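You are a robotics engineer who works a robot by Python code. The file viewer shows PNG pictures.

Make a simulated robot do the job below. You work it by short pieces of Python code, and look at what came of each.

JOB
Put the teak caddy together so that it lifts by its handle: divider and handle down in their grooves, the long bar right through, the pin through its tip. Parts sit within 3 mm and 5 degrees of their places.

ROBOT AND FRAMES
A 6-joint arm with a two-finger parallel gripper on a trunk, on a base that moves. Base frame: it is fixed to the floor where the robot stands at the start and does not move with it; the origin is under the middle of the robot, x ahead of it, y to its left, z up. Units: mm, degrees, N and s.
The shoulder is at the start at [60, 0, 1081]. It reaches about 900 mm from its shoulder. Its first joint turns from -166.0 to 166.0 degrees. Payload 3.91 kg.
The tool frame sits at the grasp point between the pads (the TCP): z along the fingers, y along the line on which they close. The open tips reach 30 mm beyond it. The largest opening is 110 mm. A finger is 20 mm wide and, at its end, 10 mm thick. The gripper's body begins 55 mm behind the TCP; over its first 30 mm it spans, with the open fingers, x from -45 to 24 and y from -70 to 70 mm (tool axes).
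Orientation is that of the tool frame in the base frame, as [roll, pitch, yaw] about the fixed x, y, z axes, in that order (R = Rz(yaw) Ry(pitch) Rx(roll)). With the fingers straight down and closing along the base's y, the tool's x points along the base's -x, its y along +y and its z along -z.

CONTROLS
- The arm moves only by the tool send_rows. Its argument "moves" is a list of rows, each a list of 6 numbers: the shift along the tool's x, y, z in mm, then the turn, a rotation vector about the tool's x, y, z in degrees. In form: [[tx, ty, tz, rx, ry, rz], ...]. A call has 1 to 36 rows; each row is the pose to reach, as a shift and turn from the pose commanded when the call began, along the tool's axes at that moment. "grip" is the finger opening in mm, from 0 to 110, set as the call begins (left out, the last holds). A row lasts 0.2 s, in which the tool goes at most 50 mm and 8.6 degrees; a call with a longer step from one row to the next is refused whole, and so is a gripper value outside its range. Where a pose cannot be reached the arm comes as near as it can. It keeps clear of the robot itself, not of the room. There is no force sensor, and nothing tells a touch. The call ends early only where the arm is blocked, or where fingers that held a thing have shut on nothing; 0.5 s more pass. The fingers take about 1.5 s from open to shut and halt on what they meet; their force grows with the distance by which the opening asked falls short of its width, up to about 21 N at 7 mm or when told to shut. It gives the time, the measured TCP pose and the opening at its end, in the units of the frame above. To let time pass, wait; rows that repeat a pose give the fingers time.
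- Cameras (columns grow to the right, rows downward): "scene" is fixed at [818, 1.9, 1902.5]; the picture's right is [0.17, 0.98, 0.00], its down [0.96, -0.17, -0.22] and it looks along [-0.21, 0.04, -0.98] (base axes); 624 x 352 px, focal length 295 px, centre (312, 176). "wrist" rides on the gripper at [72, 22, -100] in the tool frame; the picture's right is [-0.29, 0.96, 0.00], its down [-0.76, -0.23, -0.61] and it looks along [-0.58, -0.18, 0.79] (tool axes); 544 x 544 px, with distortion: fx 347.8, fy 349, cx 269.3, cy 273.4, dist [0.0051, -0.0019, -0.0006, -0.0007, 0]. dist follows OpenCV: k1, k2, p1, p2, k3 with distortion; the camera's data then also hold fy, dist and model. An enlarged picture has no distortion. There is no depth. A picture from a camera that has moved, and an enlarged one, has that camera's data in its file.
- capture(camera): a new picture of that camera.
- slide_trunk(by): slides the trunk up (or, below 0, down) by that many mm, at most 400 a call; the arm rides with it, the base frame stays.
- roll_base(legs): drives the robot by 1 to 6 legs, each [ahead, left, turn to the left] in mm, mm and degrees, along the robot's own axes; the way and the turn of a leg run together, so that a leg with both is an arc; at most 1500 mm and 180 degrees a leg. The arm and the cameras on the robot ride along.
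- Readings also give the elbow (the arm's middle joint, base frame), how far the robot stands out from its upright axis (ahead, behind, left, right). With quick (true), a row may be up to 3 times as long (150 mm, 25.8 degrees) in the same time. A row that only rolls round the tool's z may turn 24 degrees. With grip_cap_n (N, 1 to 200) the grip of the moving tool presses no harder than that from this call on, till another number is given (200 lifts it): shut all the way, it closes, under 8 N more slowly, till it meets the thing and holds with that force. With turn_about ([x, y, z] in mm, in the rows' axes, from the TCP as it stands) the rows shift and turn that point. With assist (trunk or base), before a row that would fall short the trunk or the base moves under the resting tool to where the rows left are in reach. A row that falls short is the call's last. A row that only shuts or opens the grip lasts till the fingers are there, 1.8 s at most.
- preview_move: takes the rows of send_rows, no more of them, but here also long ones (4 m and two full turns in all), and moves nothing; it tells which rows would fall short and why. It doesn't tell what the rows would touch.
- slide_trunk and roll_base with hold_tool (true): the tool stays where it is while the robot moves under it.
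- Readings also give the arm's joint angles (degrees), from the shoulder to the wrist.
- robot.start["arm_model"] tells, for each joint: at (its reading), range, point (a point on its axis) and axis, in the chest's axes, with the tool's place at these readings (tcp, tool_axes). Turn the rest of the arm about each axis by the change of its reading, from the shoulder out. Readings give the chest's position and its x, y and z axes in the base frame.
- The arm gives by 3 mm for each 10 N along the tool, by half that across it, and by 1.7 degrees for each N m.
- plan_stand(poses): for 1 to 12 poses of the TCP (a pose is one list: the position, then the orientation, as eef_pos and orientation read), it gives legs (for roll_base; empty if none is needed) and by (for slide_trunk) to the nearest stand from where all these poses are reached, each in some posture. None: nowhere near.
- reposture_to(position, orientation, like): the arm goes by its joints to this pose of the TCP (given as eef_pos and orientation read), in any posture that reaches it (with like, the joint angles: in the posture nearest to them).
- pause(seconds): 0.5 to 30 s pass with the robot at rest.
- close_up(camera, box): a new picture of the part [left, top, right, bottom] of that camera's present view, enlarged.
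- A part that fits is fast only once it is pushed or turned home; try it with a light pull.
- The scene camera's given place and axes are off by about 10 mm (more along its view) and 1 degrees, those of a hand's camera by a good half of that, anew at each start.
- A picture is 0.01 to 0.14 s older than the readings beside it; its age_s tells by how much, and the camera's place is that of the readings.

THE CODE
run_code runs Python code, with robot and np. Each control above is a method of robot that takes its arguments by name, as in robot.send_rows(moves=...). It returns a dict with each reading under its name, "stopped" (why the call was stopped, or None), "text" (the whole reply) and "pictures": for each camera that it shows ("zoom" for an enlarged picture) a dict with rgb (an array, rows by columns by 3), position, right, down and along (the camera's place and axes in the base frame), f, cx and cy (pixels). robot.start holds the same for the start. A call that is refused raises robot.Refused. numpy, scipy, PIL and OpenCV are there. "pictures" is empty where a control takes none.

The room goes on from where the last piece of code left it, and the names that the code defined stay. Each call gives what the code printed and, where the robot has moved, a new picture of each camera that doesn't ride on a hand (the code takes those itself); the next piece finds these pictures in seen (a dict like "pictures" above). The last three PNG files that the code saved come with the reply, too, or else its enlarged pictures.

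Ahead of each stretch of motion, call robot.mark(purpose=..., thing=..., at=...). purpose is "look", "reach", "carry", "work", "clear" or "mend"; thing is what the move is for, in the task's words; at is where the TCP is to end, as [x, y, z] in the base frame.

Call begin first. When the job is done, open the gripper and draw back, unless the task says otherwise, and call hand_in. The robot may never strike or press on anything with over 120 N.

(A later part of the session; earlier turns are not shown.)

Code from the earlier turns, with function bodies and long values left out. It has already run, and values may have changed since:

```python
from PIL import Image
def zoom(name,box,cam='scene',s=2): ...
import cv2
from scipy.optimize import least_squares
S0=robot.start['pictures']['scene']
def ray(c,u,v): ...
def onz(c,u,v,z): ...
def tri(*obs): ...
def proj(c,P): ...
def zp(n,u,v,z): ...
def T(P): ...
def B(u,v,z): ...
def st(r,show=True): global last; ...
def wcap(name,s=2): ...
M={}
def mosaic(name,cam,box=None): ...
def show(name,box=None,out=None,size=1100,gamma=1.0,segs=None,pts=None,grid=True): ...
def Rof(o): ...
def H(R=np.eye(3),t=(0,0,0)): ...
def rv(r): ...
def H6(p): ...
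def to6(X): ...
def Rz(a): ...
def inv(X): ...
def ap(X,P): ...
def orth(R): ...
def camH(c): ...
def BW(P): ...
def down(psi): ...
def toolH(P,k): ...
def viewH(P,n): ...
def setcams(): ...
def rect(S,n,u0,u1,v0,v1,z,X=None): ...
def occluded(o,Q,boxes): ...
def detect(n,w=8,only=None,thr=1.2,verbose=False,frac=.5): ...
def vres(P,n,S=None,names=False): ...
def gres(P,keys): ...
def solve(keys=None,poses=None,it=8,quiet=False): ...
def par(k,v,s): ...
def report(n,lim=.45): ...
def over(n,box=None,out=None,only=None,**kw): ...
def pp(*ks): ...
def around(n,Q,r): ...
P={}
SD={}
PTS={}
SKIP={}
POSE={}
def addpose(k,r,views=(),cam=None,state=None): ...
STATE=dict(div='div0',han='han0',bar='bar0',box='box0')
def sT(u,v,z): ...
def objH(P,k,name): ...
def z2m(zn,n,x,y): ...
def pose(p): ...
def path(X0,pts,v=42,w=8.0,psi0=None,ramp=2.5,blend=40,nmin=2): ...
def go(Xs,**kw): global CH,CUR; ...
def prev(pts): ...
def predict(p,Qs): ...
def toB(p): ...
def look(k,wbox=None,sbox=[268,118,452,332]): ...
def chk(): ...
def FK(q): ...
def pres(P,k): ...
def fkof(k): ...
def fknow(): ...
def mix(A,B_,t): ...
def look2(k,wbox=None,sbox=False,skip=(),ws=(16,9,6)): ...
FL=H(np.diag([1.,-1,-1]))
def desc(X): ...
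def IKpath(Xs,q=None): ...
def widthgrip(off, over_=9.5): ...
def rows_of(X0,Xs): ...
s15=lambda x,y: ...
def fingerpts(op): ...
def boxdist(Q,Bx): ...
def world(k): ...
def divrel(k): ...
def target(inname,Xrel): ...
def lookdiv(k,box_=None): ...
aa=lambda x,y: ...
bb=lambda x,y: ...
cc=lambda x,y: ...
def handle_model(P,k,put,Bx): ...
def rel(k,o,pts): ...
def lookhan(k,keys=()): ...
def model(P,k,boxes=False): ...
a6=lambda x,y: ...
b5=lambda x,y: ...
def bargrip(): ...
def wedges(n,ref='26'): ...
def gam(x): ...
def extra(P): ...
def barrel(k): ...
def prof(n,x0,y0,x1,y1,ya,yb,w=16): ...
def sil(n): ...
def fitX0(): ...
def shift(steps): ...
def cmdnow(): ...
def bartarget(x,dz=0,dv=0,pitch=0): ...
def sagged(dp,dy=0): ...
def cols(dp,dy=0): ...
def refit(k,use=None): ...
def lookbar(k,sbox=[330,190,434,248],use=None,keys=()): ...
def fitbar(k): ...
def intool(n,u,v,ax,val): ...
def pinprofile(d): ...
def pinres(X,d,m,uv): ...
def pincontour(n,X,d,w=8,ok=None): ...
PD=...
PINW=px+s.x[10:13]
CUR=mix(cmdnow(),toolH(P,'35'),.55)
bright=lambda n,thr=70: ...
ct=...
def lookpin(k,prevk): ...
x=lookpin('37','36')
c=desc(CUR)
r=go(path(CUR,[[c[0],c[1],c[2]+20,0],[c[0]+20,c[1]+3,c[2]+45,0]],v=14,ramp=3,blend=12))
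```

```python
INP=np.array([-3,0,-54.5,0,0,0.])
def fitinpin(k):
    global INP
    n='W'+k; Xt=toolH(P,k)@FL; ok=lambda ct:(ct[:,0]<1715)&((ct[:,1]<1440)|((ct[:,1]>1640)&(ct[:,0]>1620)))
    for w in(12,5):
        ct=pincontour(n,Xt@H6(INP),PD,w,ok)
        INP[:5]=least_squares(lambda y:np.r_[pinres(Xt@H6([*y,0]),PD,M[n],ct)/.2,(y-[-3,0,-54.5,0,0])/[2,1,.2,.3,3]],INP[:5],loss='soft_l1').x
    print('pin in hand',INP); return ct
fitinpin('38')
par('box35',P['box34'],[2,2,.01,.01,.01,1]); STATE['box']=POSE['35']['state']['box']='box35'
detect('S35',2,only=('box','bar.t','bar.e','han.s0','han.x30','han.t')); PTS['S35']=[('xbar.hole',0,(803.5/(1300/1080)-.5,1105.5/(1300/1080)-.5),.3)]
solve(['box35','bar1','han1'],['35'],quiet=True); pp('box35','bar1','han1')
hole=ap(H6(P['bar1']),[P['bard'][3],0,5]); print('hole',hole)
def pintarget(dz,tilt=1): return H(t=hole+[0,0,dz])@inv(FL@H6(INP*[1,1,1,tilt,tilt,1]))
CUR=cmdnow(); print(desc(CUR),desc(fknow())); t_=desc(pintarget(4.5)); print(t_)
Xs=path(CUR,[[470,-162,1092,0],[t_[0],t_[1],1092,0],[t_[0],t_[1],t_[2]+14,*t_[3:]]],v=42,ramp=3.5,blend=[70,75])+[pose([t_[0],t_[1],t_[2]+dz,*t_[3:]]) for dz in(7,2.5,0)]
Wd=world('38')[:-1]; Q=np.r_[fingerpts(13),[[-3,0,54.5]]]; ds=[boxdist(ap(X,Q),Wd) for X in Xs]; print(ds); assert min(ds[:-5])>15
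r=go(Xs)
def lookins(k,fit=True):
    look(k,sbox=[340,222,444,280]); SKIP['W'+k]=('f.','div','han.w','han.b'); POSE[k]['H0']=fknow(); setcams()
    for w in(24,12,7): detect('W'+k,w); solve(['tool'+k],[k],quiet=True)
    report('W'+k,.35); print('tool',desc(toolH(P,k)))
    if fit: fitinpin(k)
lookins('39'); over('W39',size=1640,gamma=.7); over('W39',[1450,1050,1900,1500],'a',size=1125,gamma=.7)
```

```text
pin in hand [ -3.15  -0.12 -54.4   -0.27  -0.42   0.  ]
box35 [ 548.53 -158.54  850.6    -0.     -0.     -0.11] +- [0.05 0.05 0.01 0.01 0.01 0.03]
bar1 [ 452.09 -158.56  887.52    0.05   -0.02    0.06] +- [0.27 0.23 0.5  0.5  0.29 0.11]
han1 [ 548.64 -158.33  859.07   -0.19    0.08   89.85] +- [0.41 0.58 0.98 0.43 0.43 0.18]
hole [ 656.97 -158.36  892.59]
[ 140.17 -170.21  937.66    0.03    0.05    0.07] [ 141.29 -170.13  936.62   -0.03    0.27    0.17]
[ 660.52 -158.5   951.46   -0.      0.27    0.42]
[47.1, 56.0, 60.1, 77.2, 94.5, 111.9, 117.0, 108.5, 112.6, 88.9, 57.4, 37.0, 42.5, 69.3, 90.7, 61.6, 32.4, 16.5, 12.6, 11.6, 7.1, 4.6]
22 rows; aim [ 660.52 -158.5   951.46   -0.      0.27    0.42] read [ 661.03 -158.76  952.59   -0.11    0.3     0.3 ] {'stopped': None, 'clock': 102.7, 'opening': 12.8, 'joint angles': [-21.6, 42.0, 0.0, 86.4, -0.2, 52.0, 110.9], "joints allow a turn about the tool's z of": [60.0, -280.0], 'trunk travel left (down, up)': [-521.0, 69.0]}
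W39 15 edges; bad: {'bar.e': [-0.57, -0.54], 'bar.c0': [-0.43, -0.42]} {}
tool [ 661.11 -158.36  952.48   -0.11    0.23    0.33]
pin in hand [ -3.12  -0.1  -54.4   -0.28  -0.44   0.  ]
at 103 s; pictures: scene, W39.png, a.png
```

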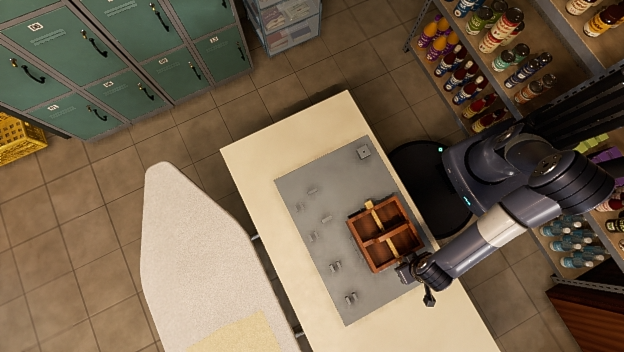

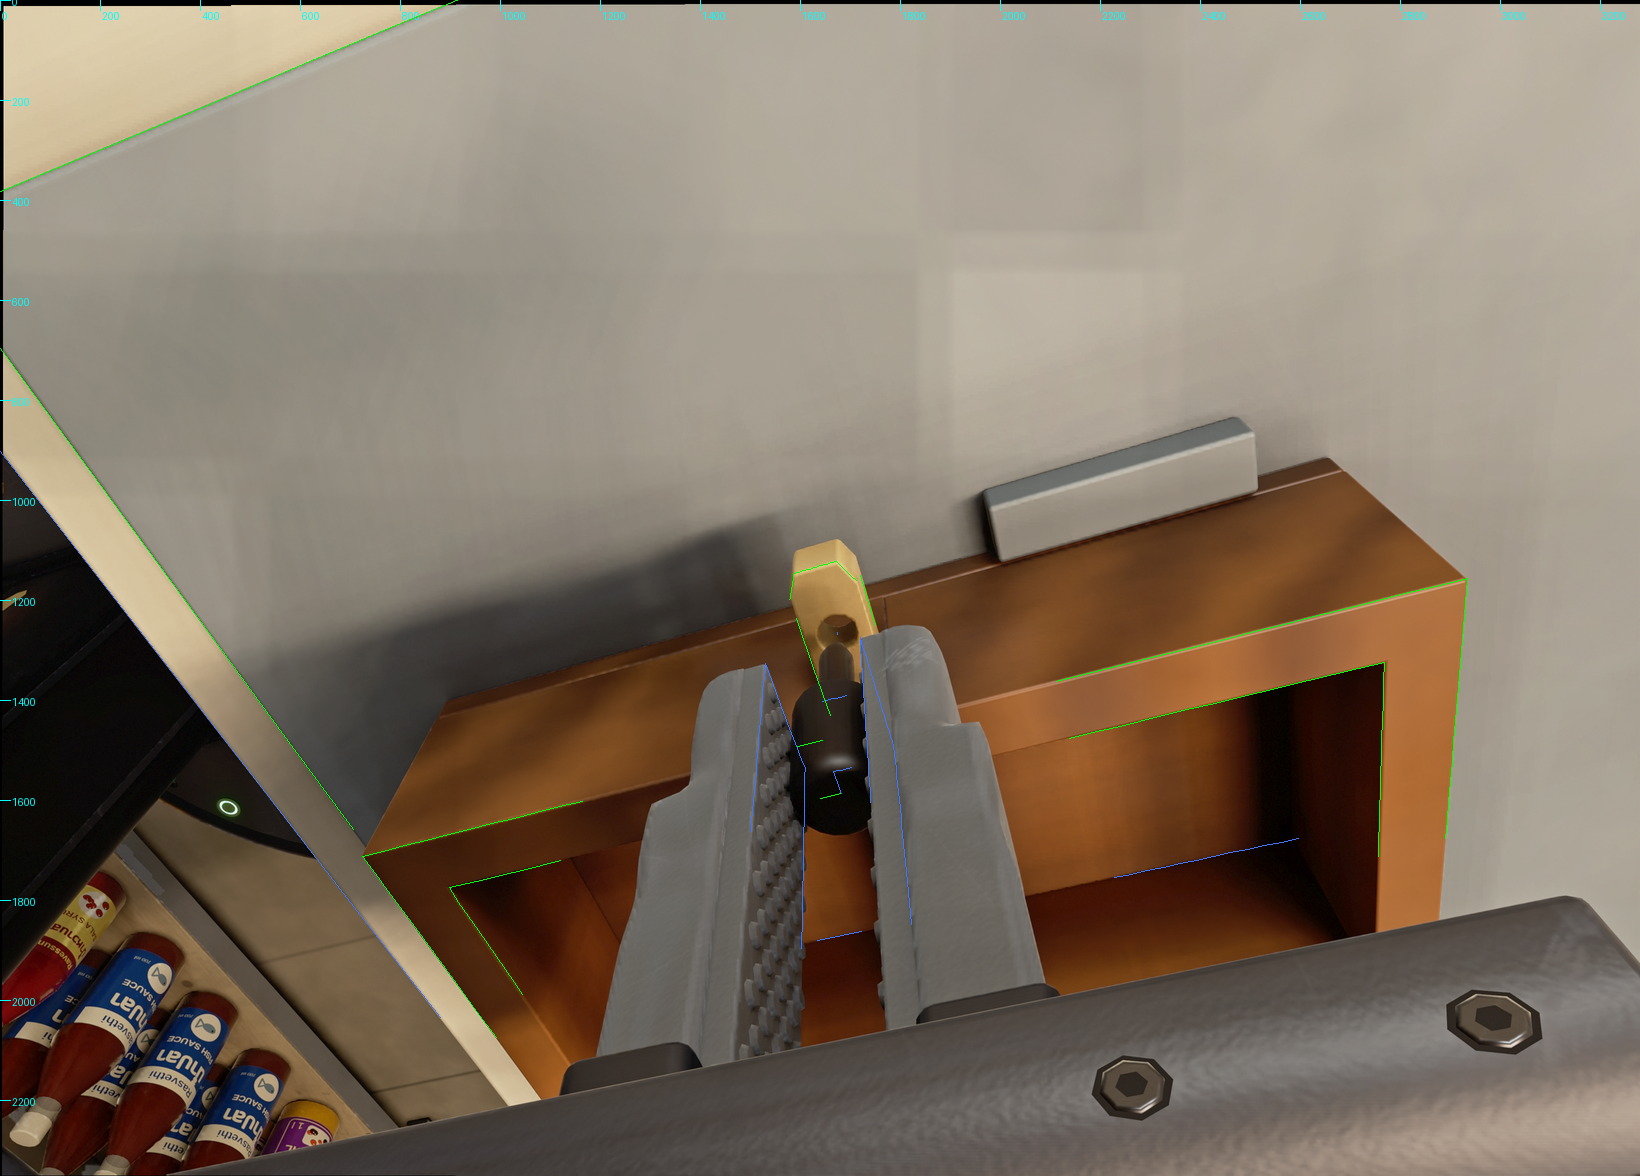

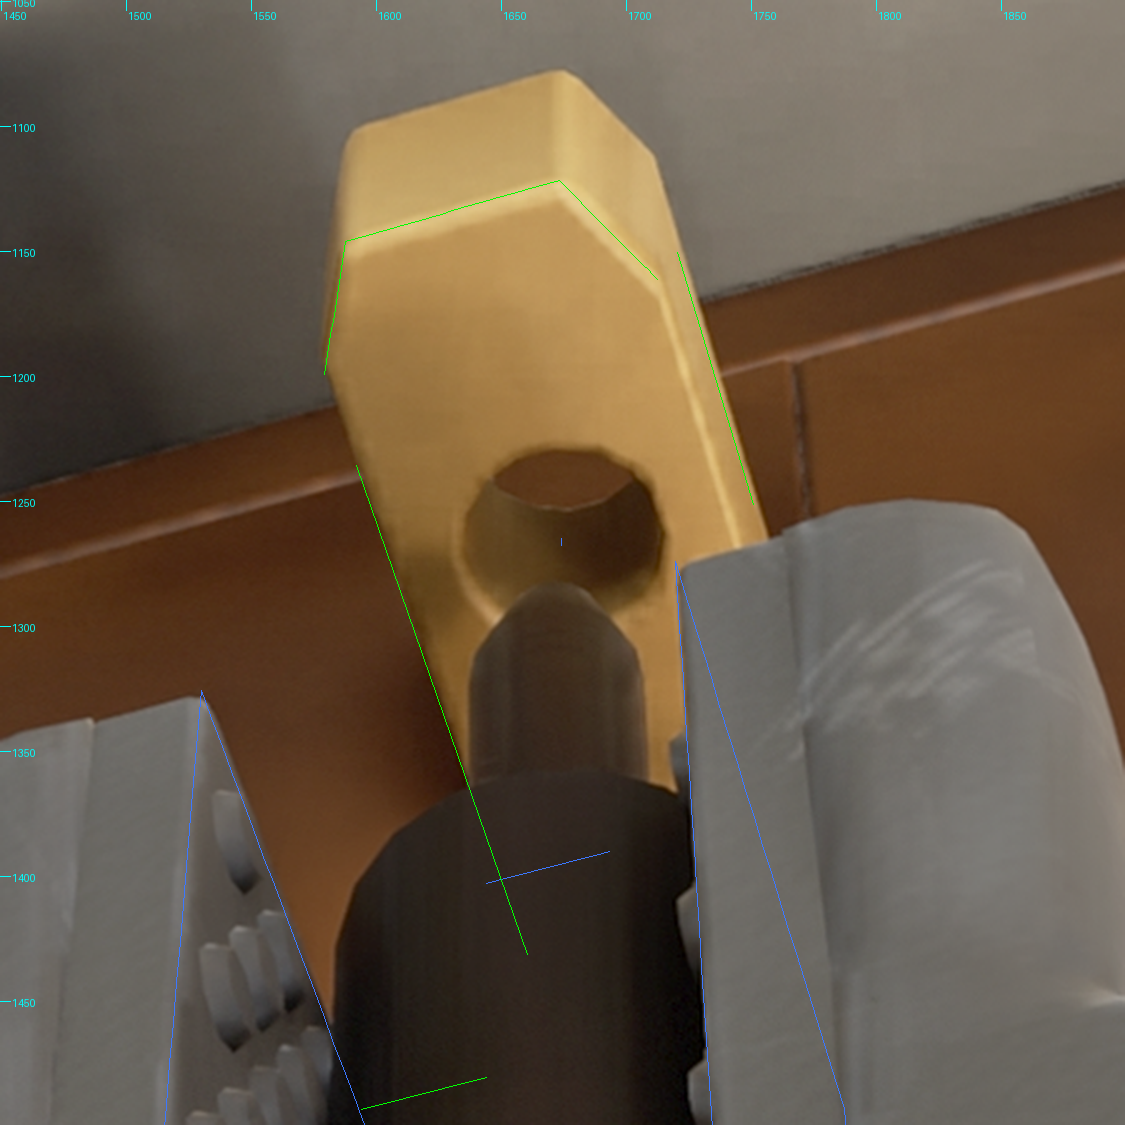

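```python
hole=onz(M['W39'],1674.5,1265,892.5); 
def pinrel(k):
    X=toolH(P,k)@FL@H6(INP); print('hole',hole,'tip, head underside, top rel.',ap(X,[[0,0,0],[0,0,PD[3]],[0,0,PD[5]]])-hole)
pinrel('39')
r=go(shift([[-.2,0,-1.5],[-.35,0,-4.5],[-.35,0,-8],[-.35,0,-11.5],[-.35,0,-14]]))
lookins('40',fit=False); pinrel('40'); over('W40',[1400,1050,2050,1700],'a',size=975,gamma=.7)
```

```text
hole [ 657.23 -158.48  892.5 ] tip, head underside, top rel. [[ 0.44  0.24  5.6 ]
 [ 0.41  0.26 26.4 ]
 [ 0.36  0.28 50.09]]
5 rows; aim [ 660.17 -158.5   937.46   -0.      0.27    0.42] read [ 659.98 -158.42  937.69   -0.11    0.2     0.3 ] {'stopped': None, 'clock': 104.0, 'opening': 12.8, 'joint angles': [-21.5, 43.4, 0.0, 87.1, -0.3, 49.8, 110.8], "joints allow a turn about the tool's z of": [60.0, -280.0], 'trunk travel left (down, up)': [-521.0, 69.0]}
W40 11 edges; bad: {} {}
tool [ 659.5  -157.74  938.09   -0.13    0.17    0.35]
hole [ 657.23 -158.48  892.5 ] tip, head underside, top rel. [[-1.18  0.81 -8.79]
 [-1.21  0.85 12.01]
 [-1.25  0.9  35.7 ]]
at 104 s; pictures: scene, a.png
```

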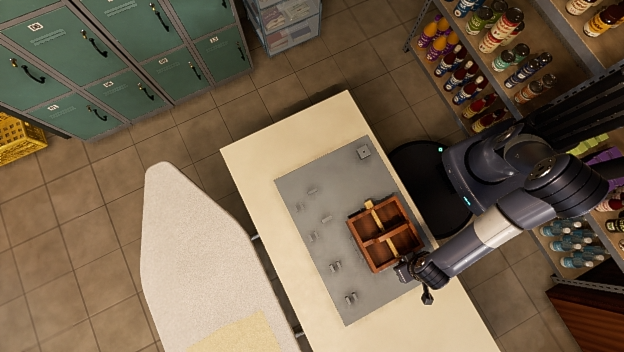

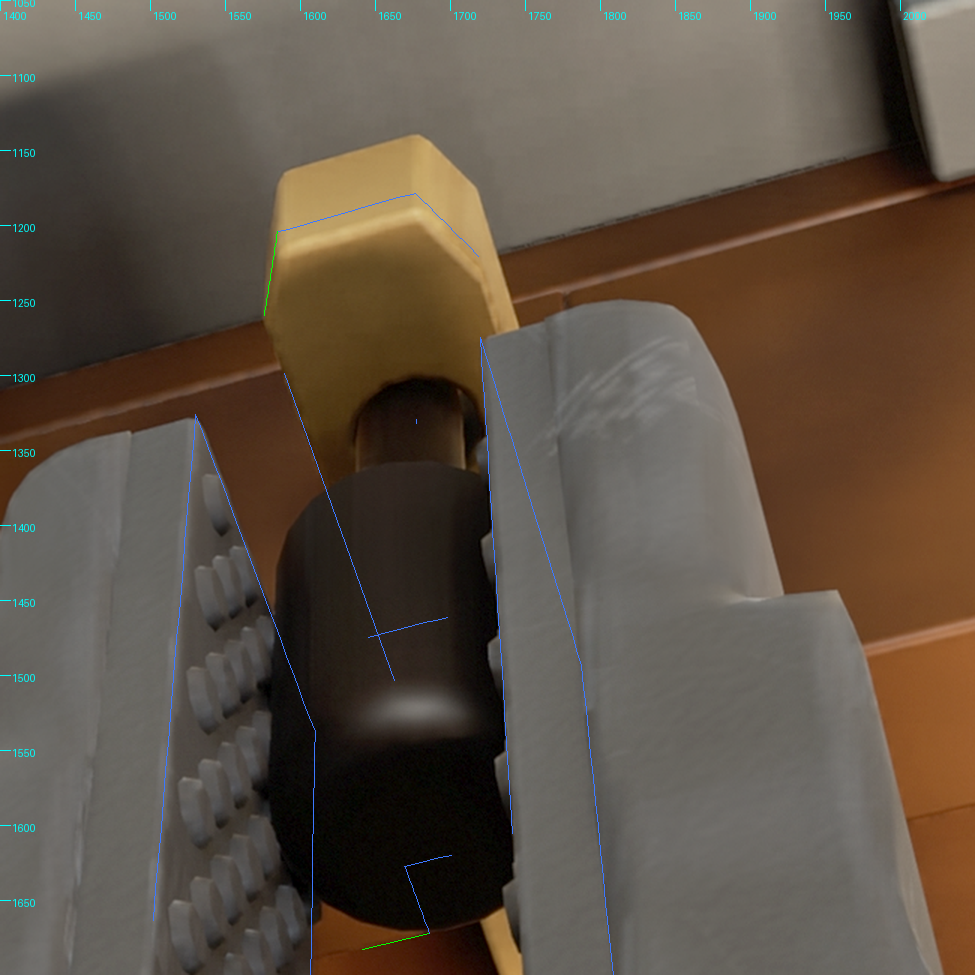

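```python
c=desc(CUR); robot.mark(purpose='work',thing='pin',at=toB([c[0]+1,c[1],c[2]-14]))
r=go(shift([[.4,-.2,-1.5],[.8,-.4,-4.5],[1.0,-.5,-8],[1.0,-.5,-11],[1.0,-.5,-13.2],[1.0,-.5,-14.4]]))
par('bar2',P['bar1'],[1.5,.6,.5,.5,.3,.4]); STATE['bar']='bar2'; par('box41',P['box35'],[1,1,.01,.01,.01,.5]); STATE['box']='box41'
lookins('41',fit=False); detect('S41',2,only=('box.ov0','box.iv0','box.ou1a','box.iu1a')); detect('W41',12); solve(['tool41','bar2','box41'],['41'],quiet=True); pp('bar2','box41'); pinrel('41')
over('W41',[1400,1100,2050,1750],'a',size=975,gamma=.6); show('S41',size=1248,gamma=.7)
```

```text
6 rows; aim [ 661.17 -159.    923.06   -0.      0.27    0.42] read [ 660.87 -158.29  922.99   -0.01    0.4     0.3 ] {'stopped': None, 'clock': 105.4, 'opening': 12.8, 'joint angles': [-21.6, 45.2, 0.0, 86.9, -0.3, 48.3, 111.0], "joints allow a turn about the tool's z of": [60.0, -280.0], 'trunk travel left (down, up)': [-521.0, 69.0]}
W41 14 edges; bad: {'bar.e': [-0.49, -0.5], 'bar.c0': [-0.47, -0.46], 'bar.c1': [-0.42, -0.51]} {}
tool [ 661.07 -158.54  924.02   -0.13    0.31    0.4 ]
bar2 [ 452.08 -158.48  887.66    0.09   -0.22    0.18] +- [0.58 0.56 0.49 0.5  0.27 0.16]
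box41 [ 548.5  -158.55  850.6    -0.     -0.     -0.1 ] +- [0.1  0.08 0.01 0.01 0.01 0.05]
hole [ 657.23 -158.48  892.5 ] tip, head underside, top rel. [[  0.29   0.23 -22.82]
 [  0.27   0.24  -2.03]
 [  0.24   0.24  21.67]]
at 105 s; pictures: scene, a.png, S41.png
```

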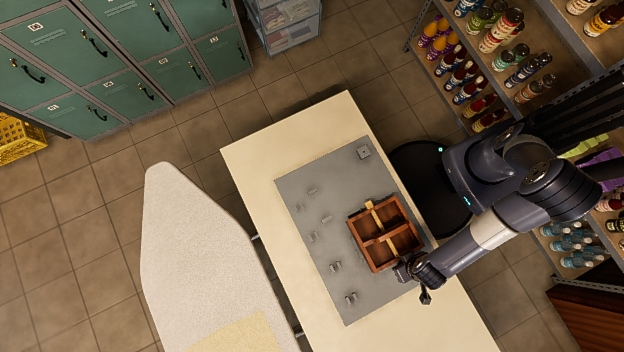

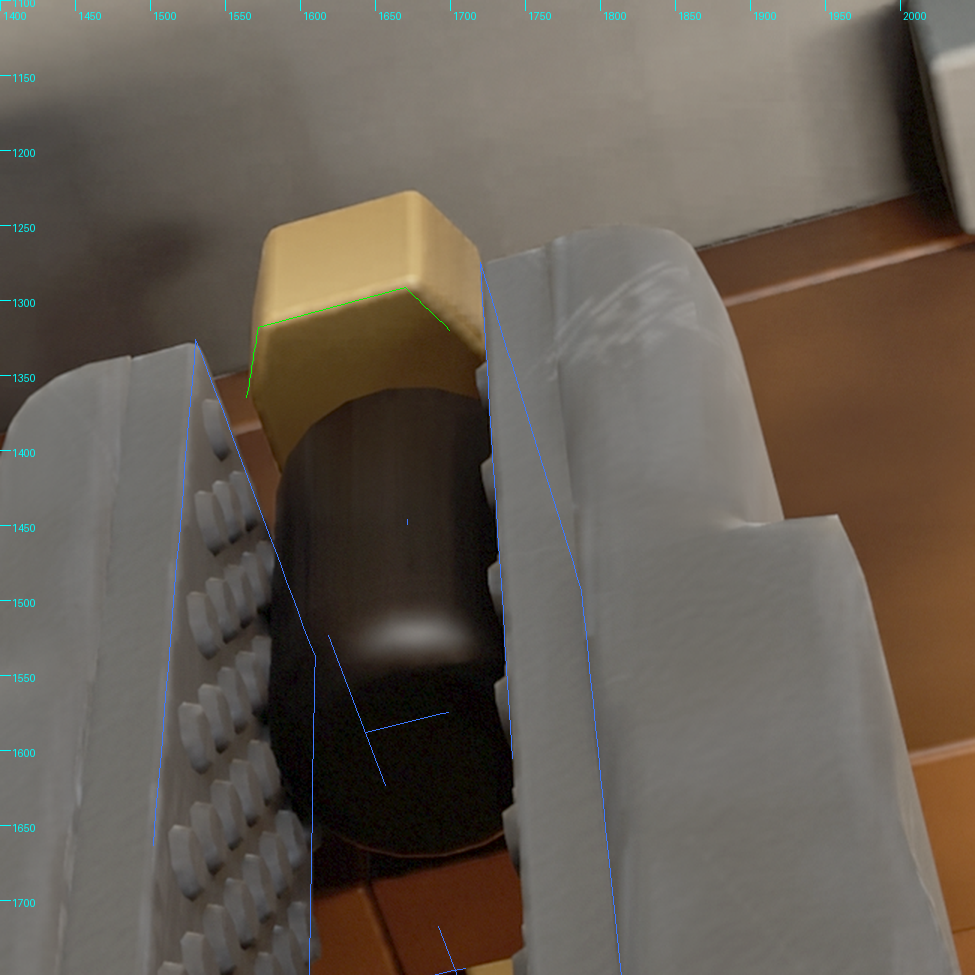

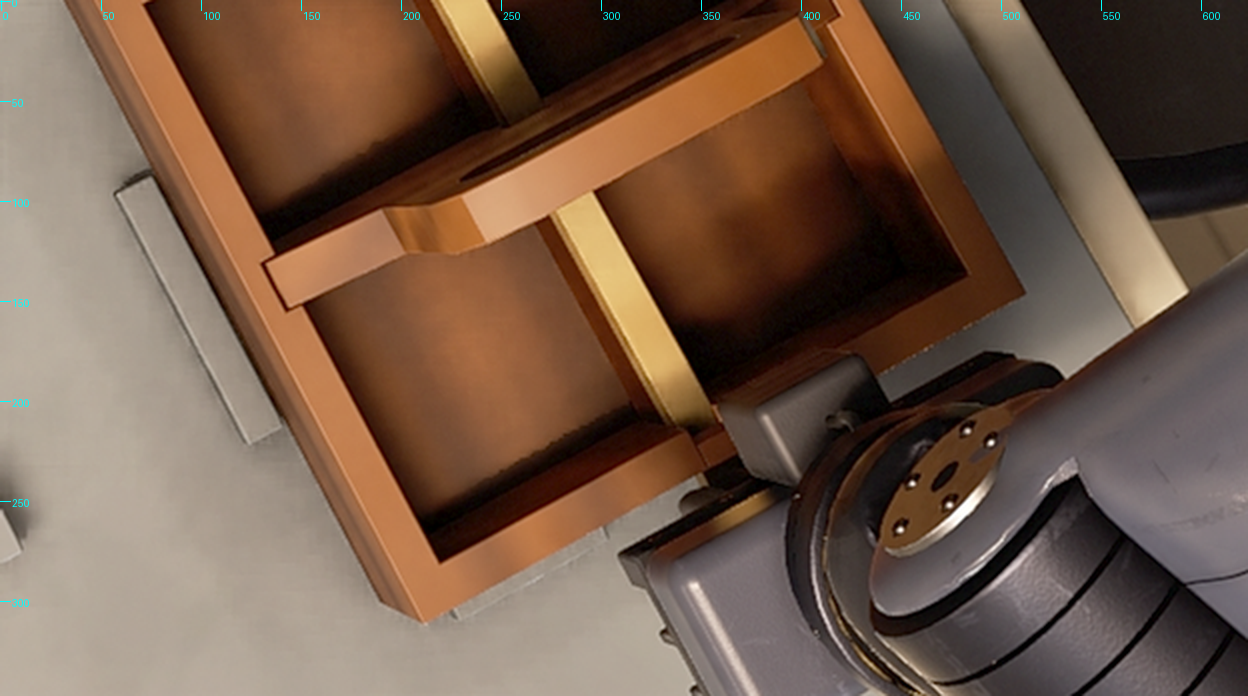

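```python
r=go(shift([[0,0,-.9],[0,0,-1.6]]))
lookins('42',fit=False); pinrel('42')
Image.fromarray(np.hstack([gam(M[n]['rgb'][1180:1720,1480:1820]) for n in('W41','W42')])).resize((1360,1080),Image.LANCZOS).save('a.png')
```

```text
2 rows; aim [ 661.17 -159.    921.46   -0.      0.27    0.42] read [ 660.75 -158.67  922.89   -0.01    0.3     0.2 ] {'stopped': None, 'clock': 106.0, 'opening': 12.8, 'joint angles': [-21.5, 45.3, 0.0, 86.8, -0.2, 48.2, 110.9], "joints allow a turn about the tool's z of": [60.0, -280.0], 'trunk travel left (down, up)': [-521.0, 69.0]}
W42 14 edges; bad: {'bar.c0': [0.35, 0.36]} {}
tool [ 660.97 -158.56  924.     -0.07    0.16    0.28]
hole [ 657.23 -158.48  892.5 ] tip, head underside, top rel. [[  0.36  -0.02 -22.89]
 [  0.3    0.02  -2.09]
 [  0.24   0.07  21.6 ]]
at 106 s; pictures: scene, a.png
```

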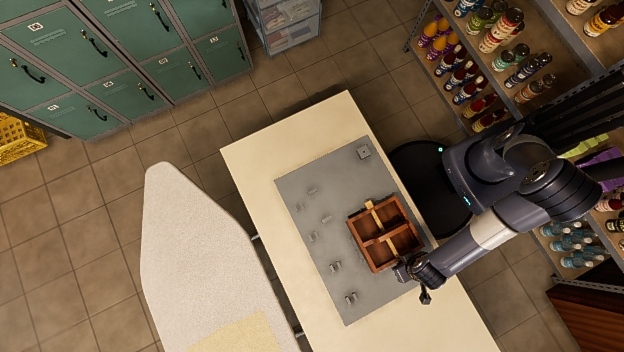

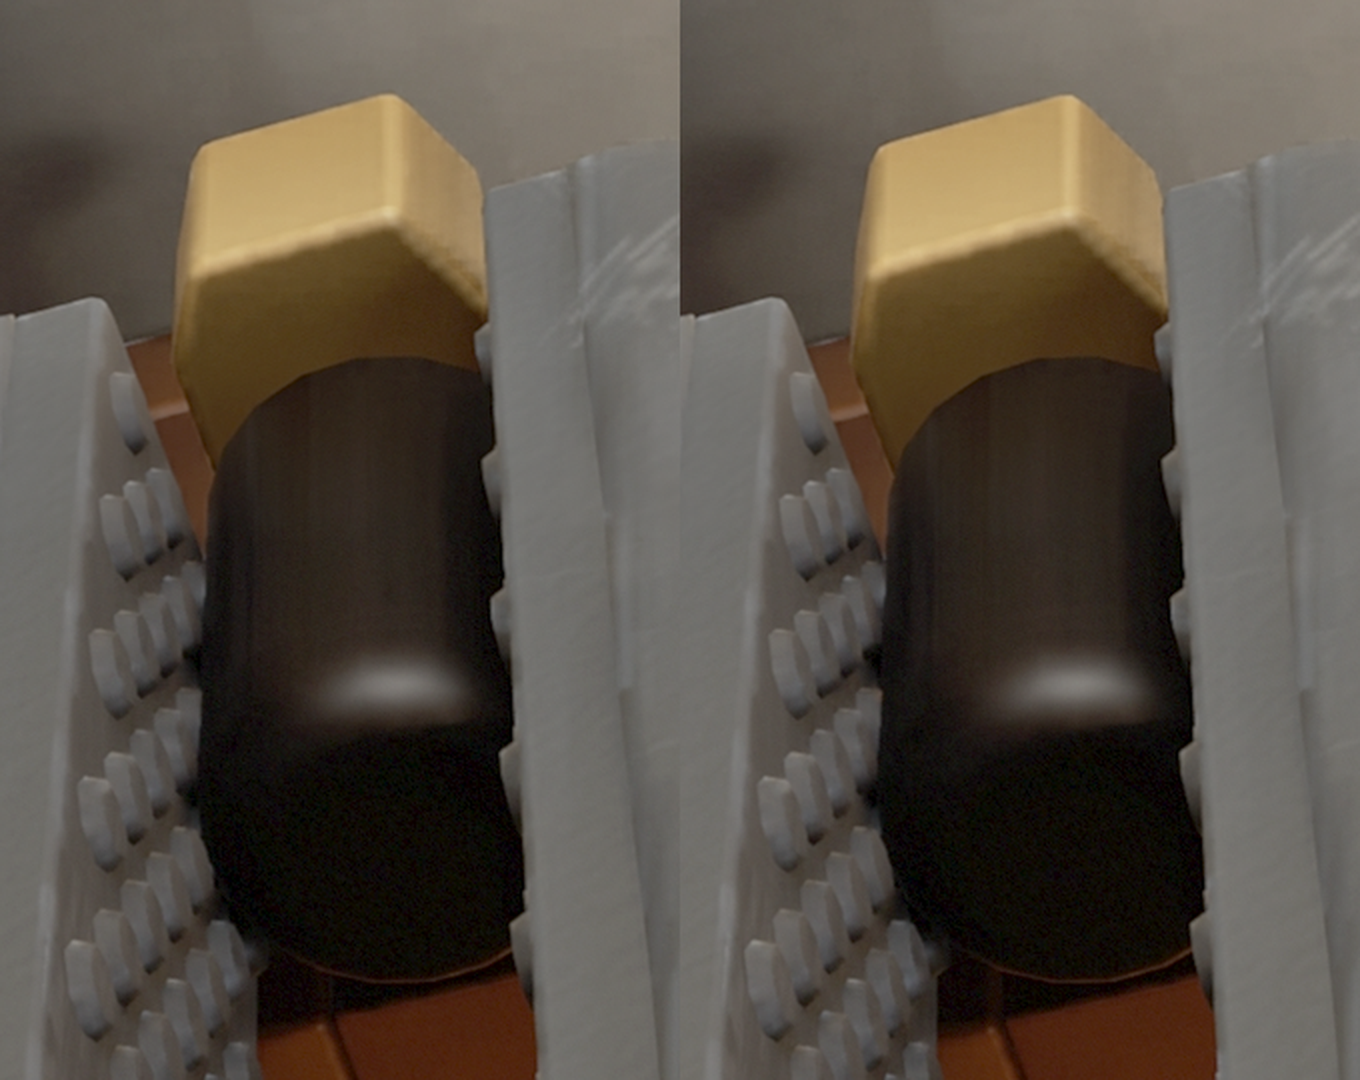

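```python
c=desc(CUR); robot.mark(purpose='clear',thing='pin',at=toB([730,-140,1090]))
r=go(shift([[0,0,2.2],[0,0,2.2],[0,0,2.2]]),grip=45)
assert r['opening']>30
r=go(path(CUR,[[c[0]+12,c[1],c[2]+55,0],[730,-140,1090,0]],v=36,ramp=3.5,blend=30),grip=110)
par('boxF',P['box41'],[2,2,.01,.01,.01,1]); par('barF',P['bar2'],[3,2,2,2,2,2]); par('hanF',P['han1'],[2,2,3,2,2,2]); par('divF',P['div3'],[1,2,3,2,2,2])
STATE.update(box='boxF',bar='barF',han='hanF',div='divF')
look('43'); SKIP['W43']=('f.','han.w','div.n','div.f','div.m','div.w','div.e'); SKIP['S43']=('div.n','div.m','div.v','div.w','div.e','han.w','han.b','mat'); POSE['43']['H0']=fknow(); setcams()
for w in(14,8,5): detect('W43',w); solve(['tool43'],['43'],quiet=True)
detect('S43',2,only=('box','bar.t','bar.e','han','div.b')); solve(['tool43','boxF','barF','hanF','divF'],['43'],quiet=True); report('W43',.5); report('S43',.6)
Xb=inv(H6(P['boxF'])); print('box shift',P['boxF']-P['box0'])
for k in('divF','hanF','barF'): print(k,desc(Xb@H6(P[k])@FL),'+-',SD[k])
x=np.r_[hole+[0,0,-22.8],0,0]
for w in(8,4):
    ct=pincontour('W43',H6([*x,0]),PD,w); ct2=pincontour('S43',H6([*x,0]),PD,2)
    x=least_squares(lambda y:np.r_[pinres(H6([*y,0]),PD,M['W43'],ct)/.2,pinres(H6([*y,0]),PD,M['S43'],ct2)/.4,y[3:]/3],x,loss='cauchy').x
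print('pin rel. hole',x[:3]-ap(H6(P['barF']),[P['bard'][3],0,5]),x[3:])
show('W43',[900,900,2700,2200],'a',size=1440,gamma=.65,grid=False); show('S43',[420,420,1000,1000],'b',size=1160,gamma=.75,grid=False)
d=np.abs(robot.capture(camera='scene')['pictures']['scene']['rgb'].astype(int)-S0['rgb']).max(2); Image.fromarray((d*3).clip(0,255).astype(np.uint8)).resize((1248,704)).save('c.png')
```

```text
3 rows; aim [ 661.17 -159.    923.66   -0.      0.27    0.42] read [ 660.5  -160.06  924.09   -0.01    0.4     0.3 ] {'stopped': None, 'clock': 106.7, 'opening': 44.5, 'joint angles': [-21.5, 45.2, 0.0, 86.8, -0.2, 48.4, 110.9], "joints allow a turn about the tool's z of": [60.0, -280.0], 'trunk travel left (down, up)': [-521.0, 69.0]}
9 rows; aim [ 730. -140. 1090.   -0.   -0.    0.] read [ 730.78 -139.9  1090.79   -0.11    0.2     0.2 ] {'stopped': None, 'clock': 109.0, 'opening': 109.8, 'joint angles': [-30.2, 31.6, 0.0, 75.8, 0.1, 72.7, 119.4], "joints allow a turn about the tool's z of": [50.0, -290.0], 'trunk travel left (down, up)': [-521.0, 69.0]}
W43 39 edges; bad: {'box.gv0a': [0.55, 0.52], 'box.gu1b': [0.84, 0.85], 'han.s1a': [-0.65, -0.53]} {}
S43 53 edges; bad: {'box.gv0a': [-1.08, -1.08], 'box.gv0b': [0.67, 0.75], 'han.x40': [-0.77, -0.82], 'han.v1b': [0.42, -0.64]} {}
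box shift [ 0.24  0.78 -0.   -0.   -0.   -0.17]
divF [  -1.08    0.06   10.36 -179.89    0.88    0.29] +- [1.   0.42 1.79 1.4  1.66 0.19]
hanF [ 0.23  0.57  8.18 89.93  0.09 -0.1 ] +- [0.1  0.08 0.12 0.06 0.06 0.04]
barF [-96.58  -0.73  38.53   0.31  -1.16   0.33] +- [0.12 0.21 1.07 0.7  0.3  0.08]
pin rel. hole [  1.38  -0.5  -22.92] [-0.27 -1.38]
at 109 s; pictures: scene, a.png, b.png, c.png
```

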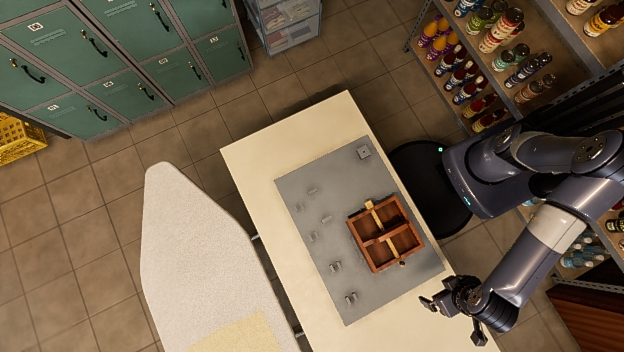

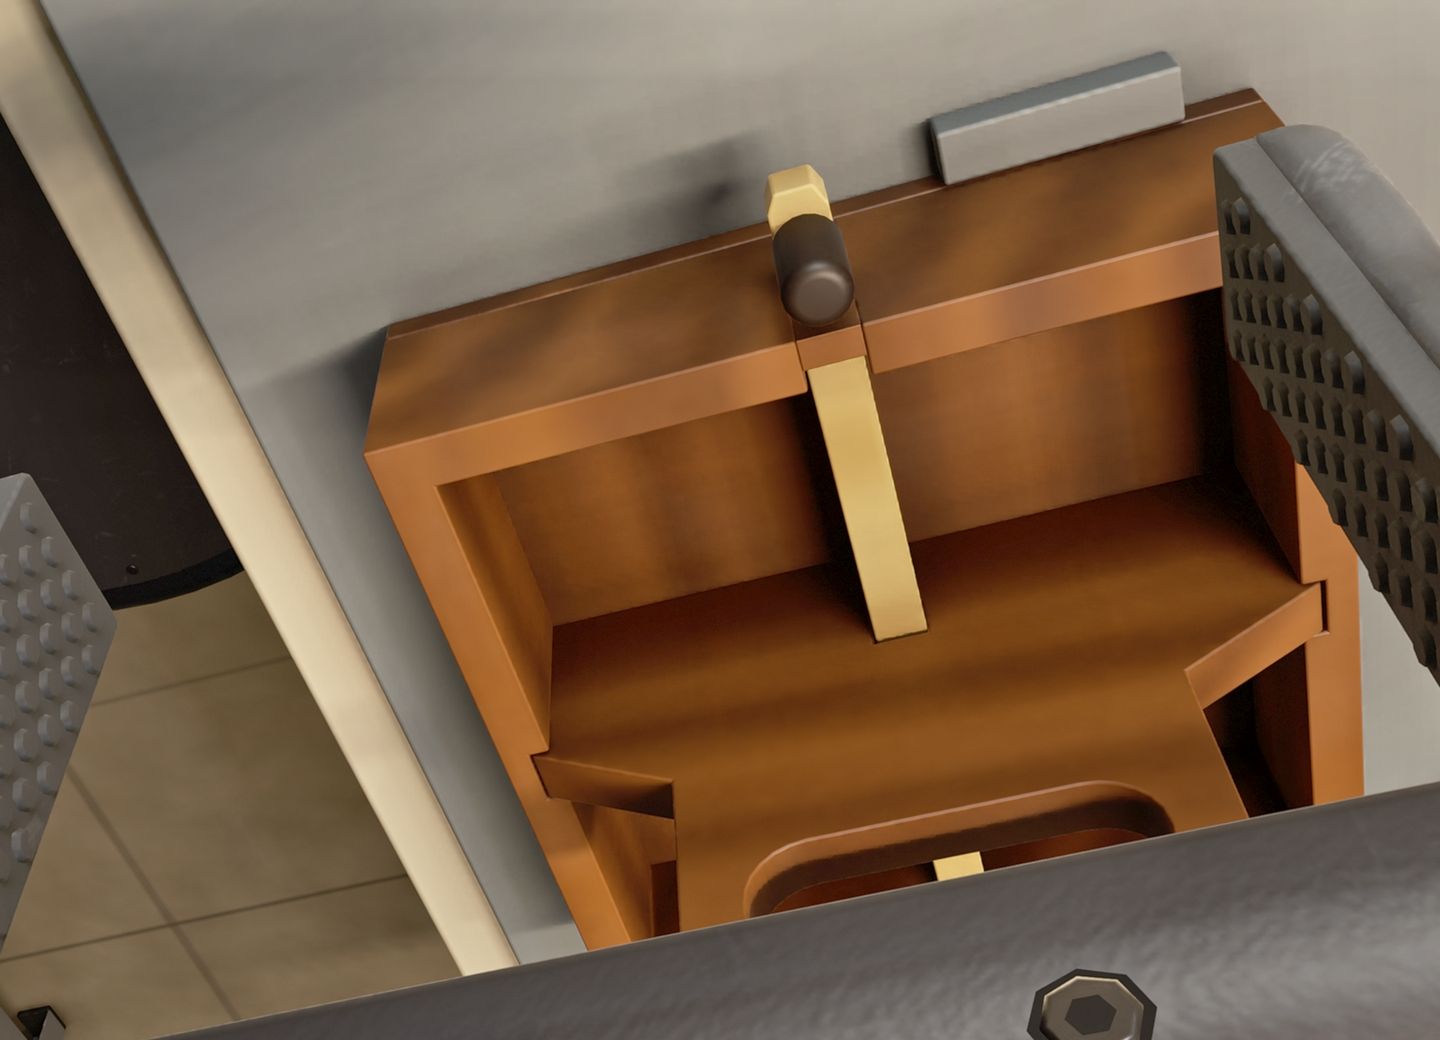

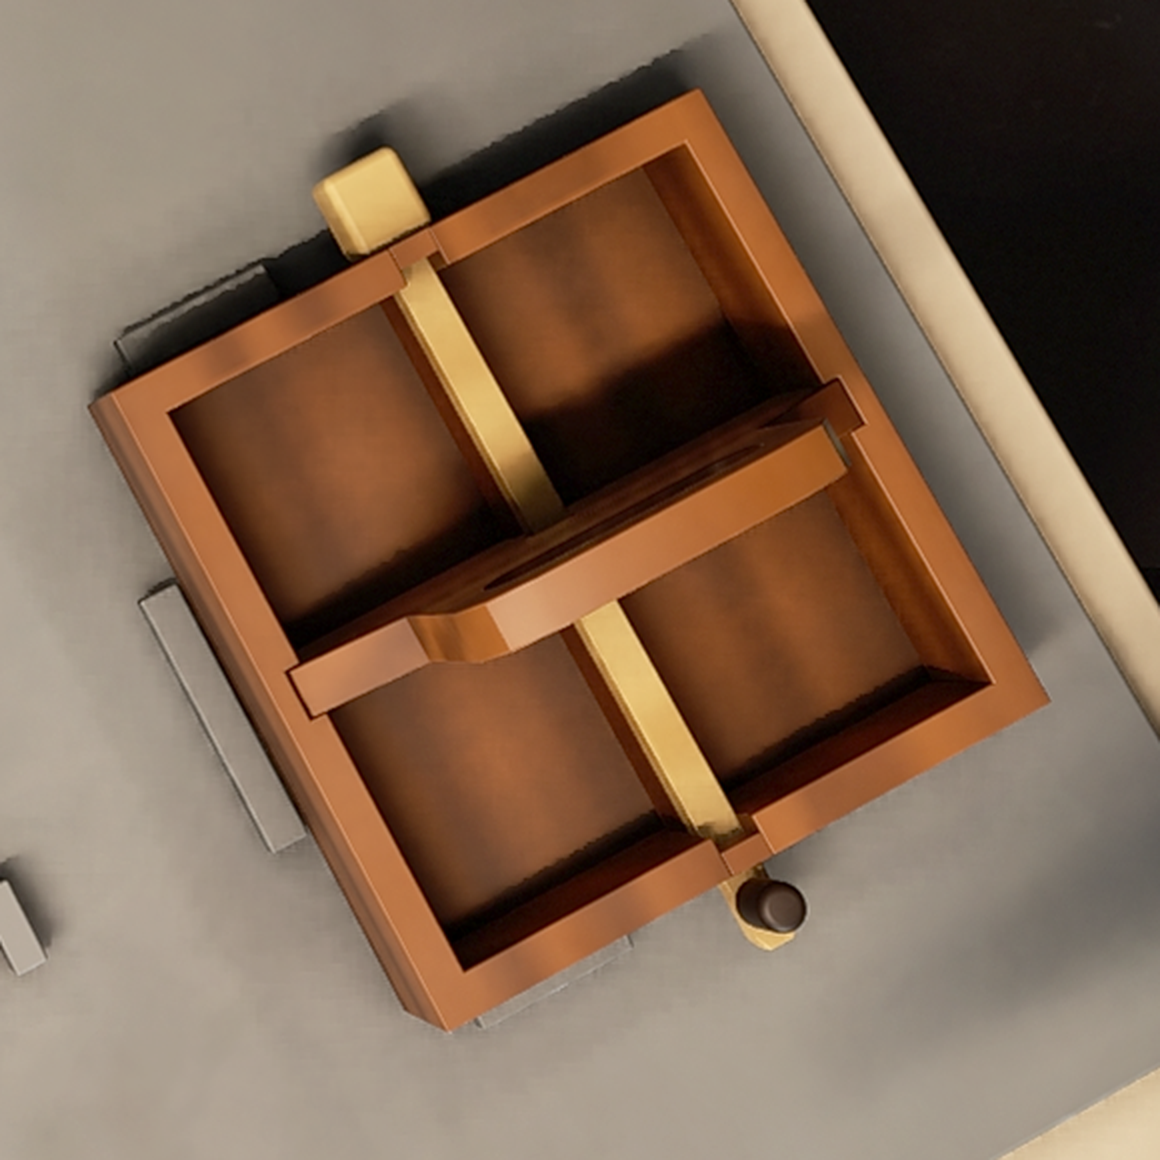

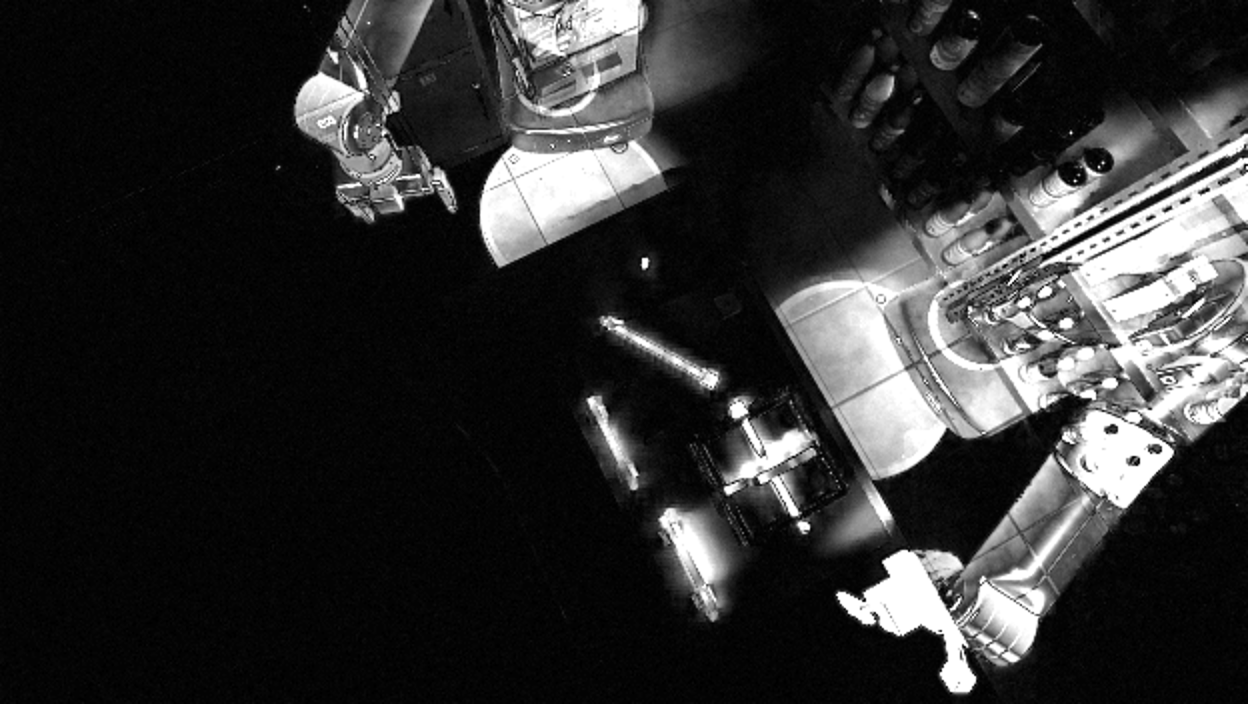

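Request:
hand_in()

```text
Handed in.
```

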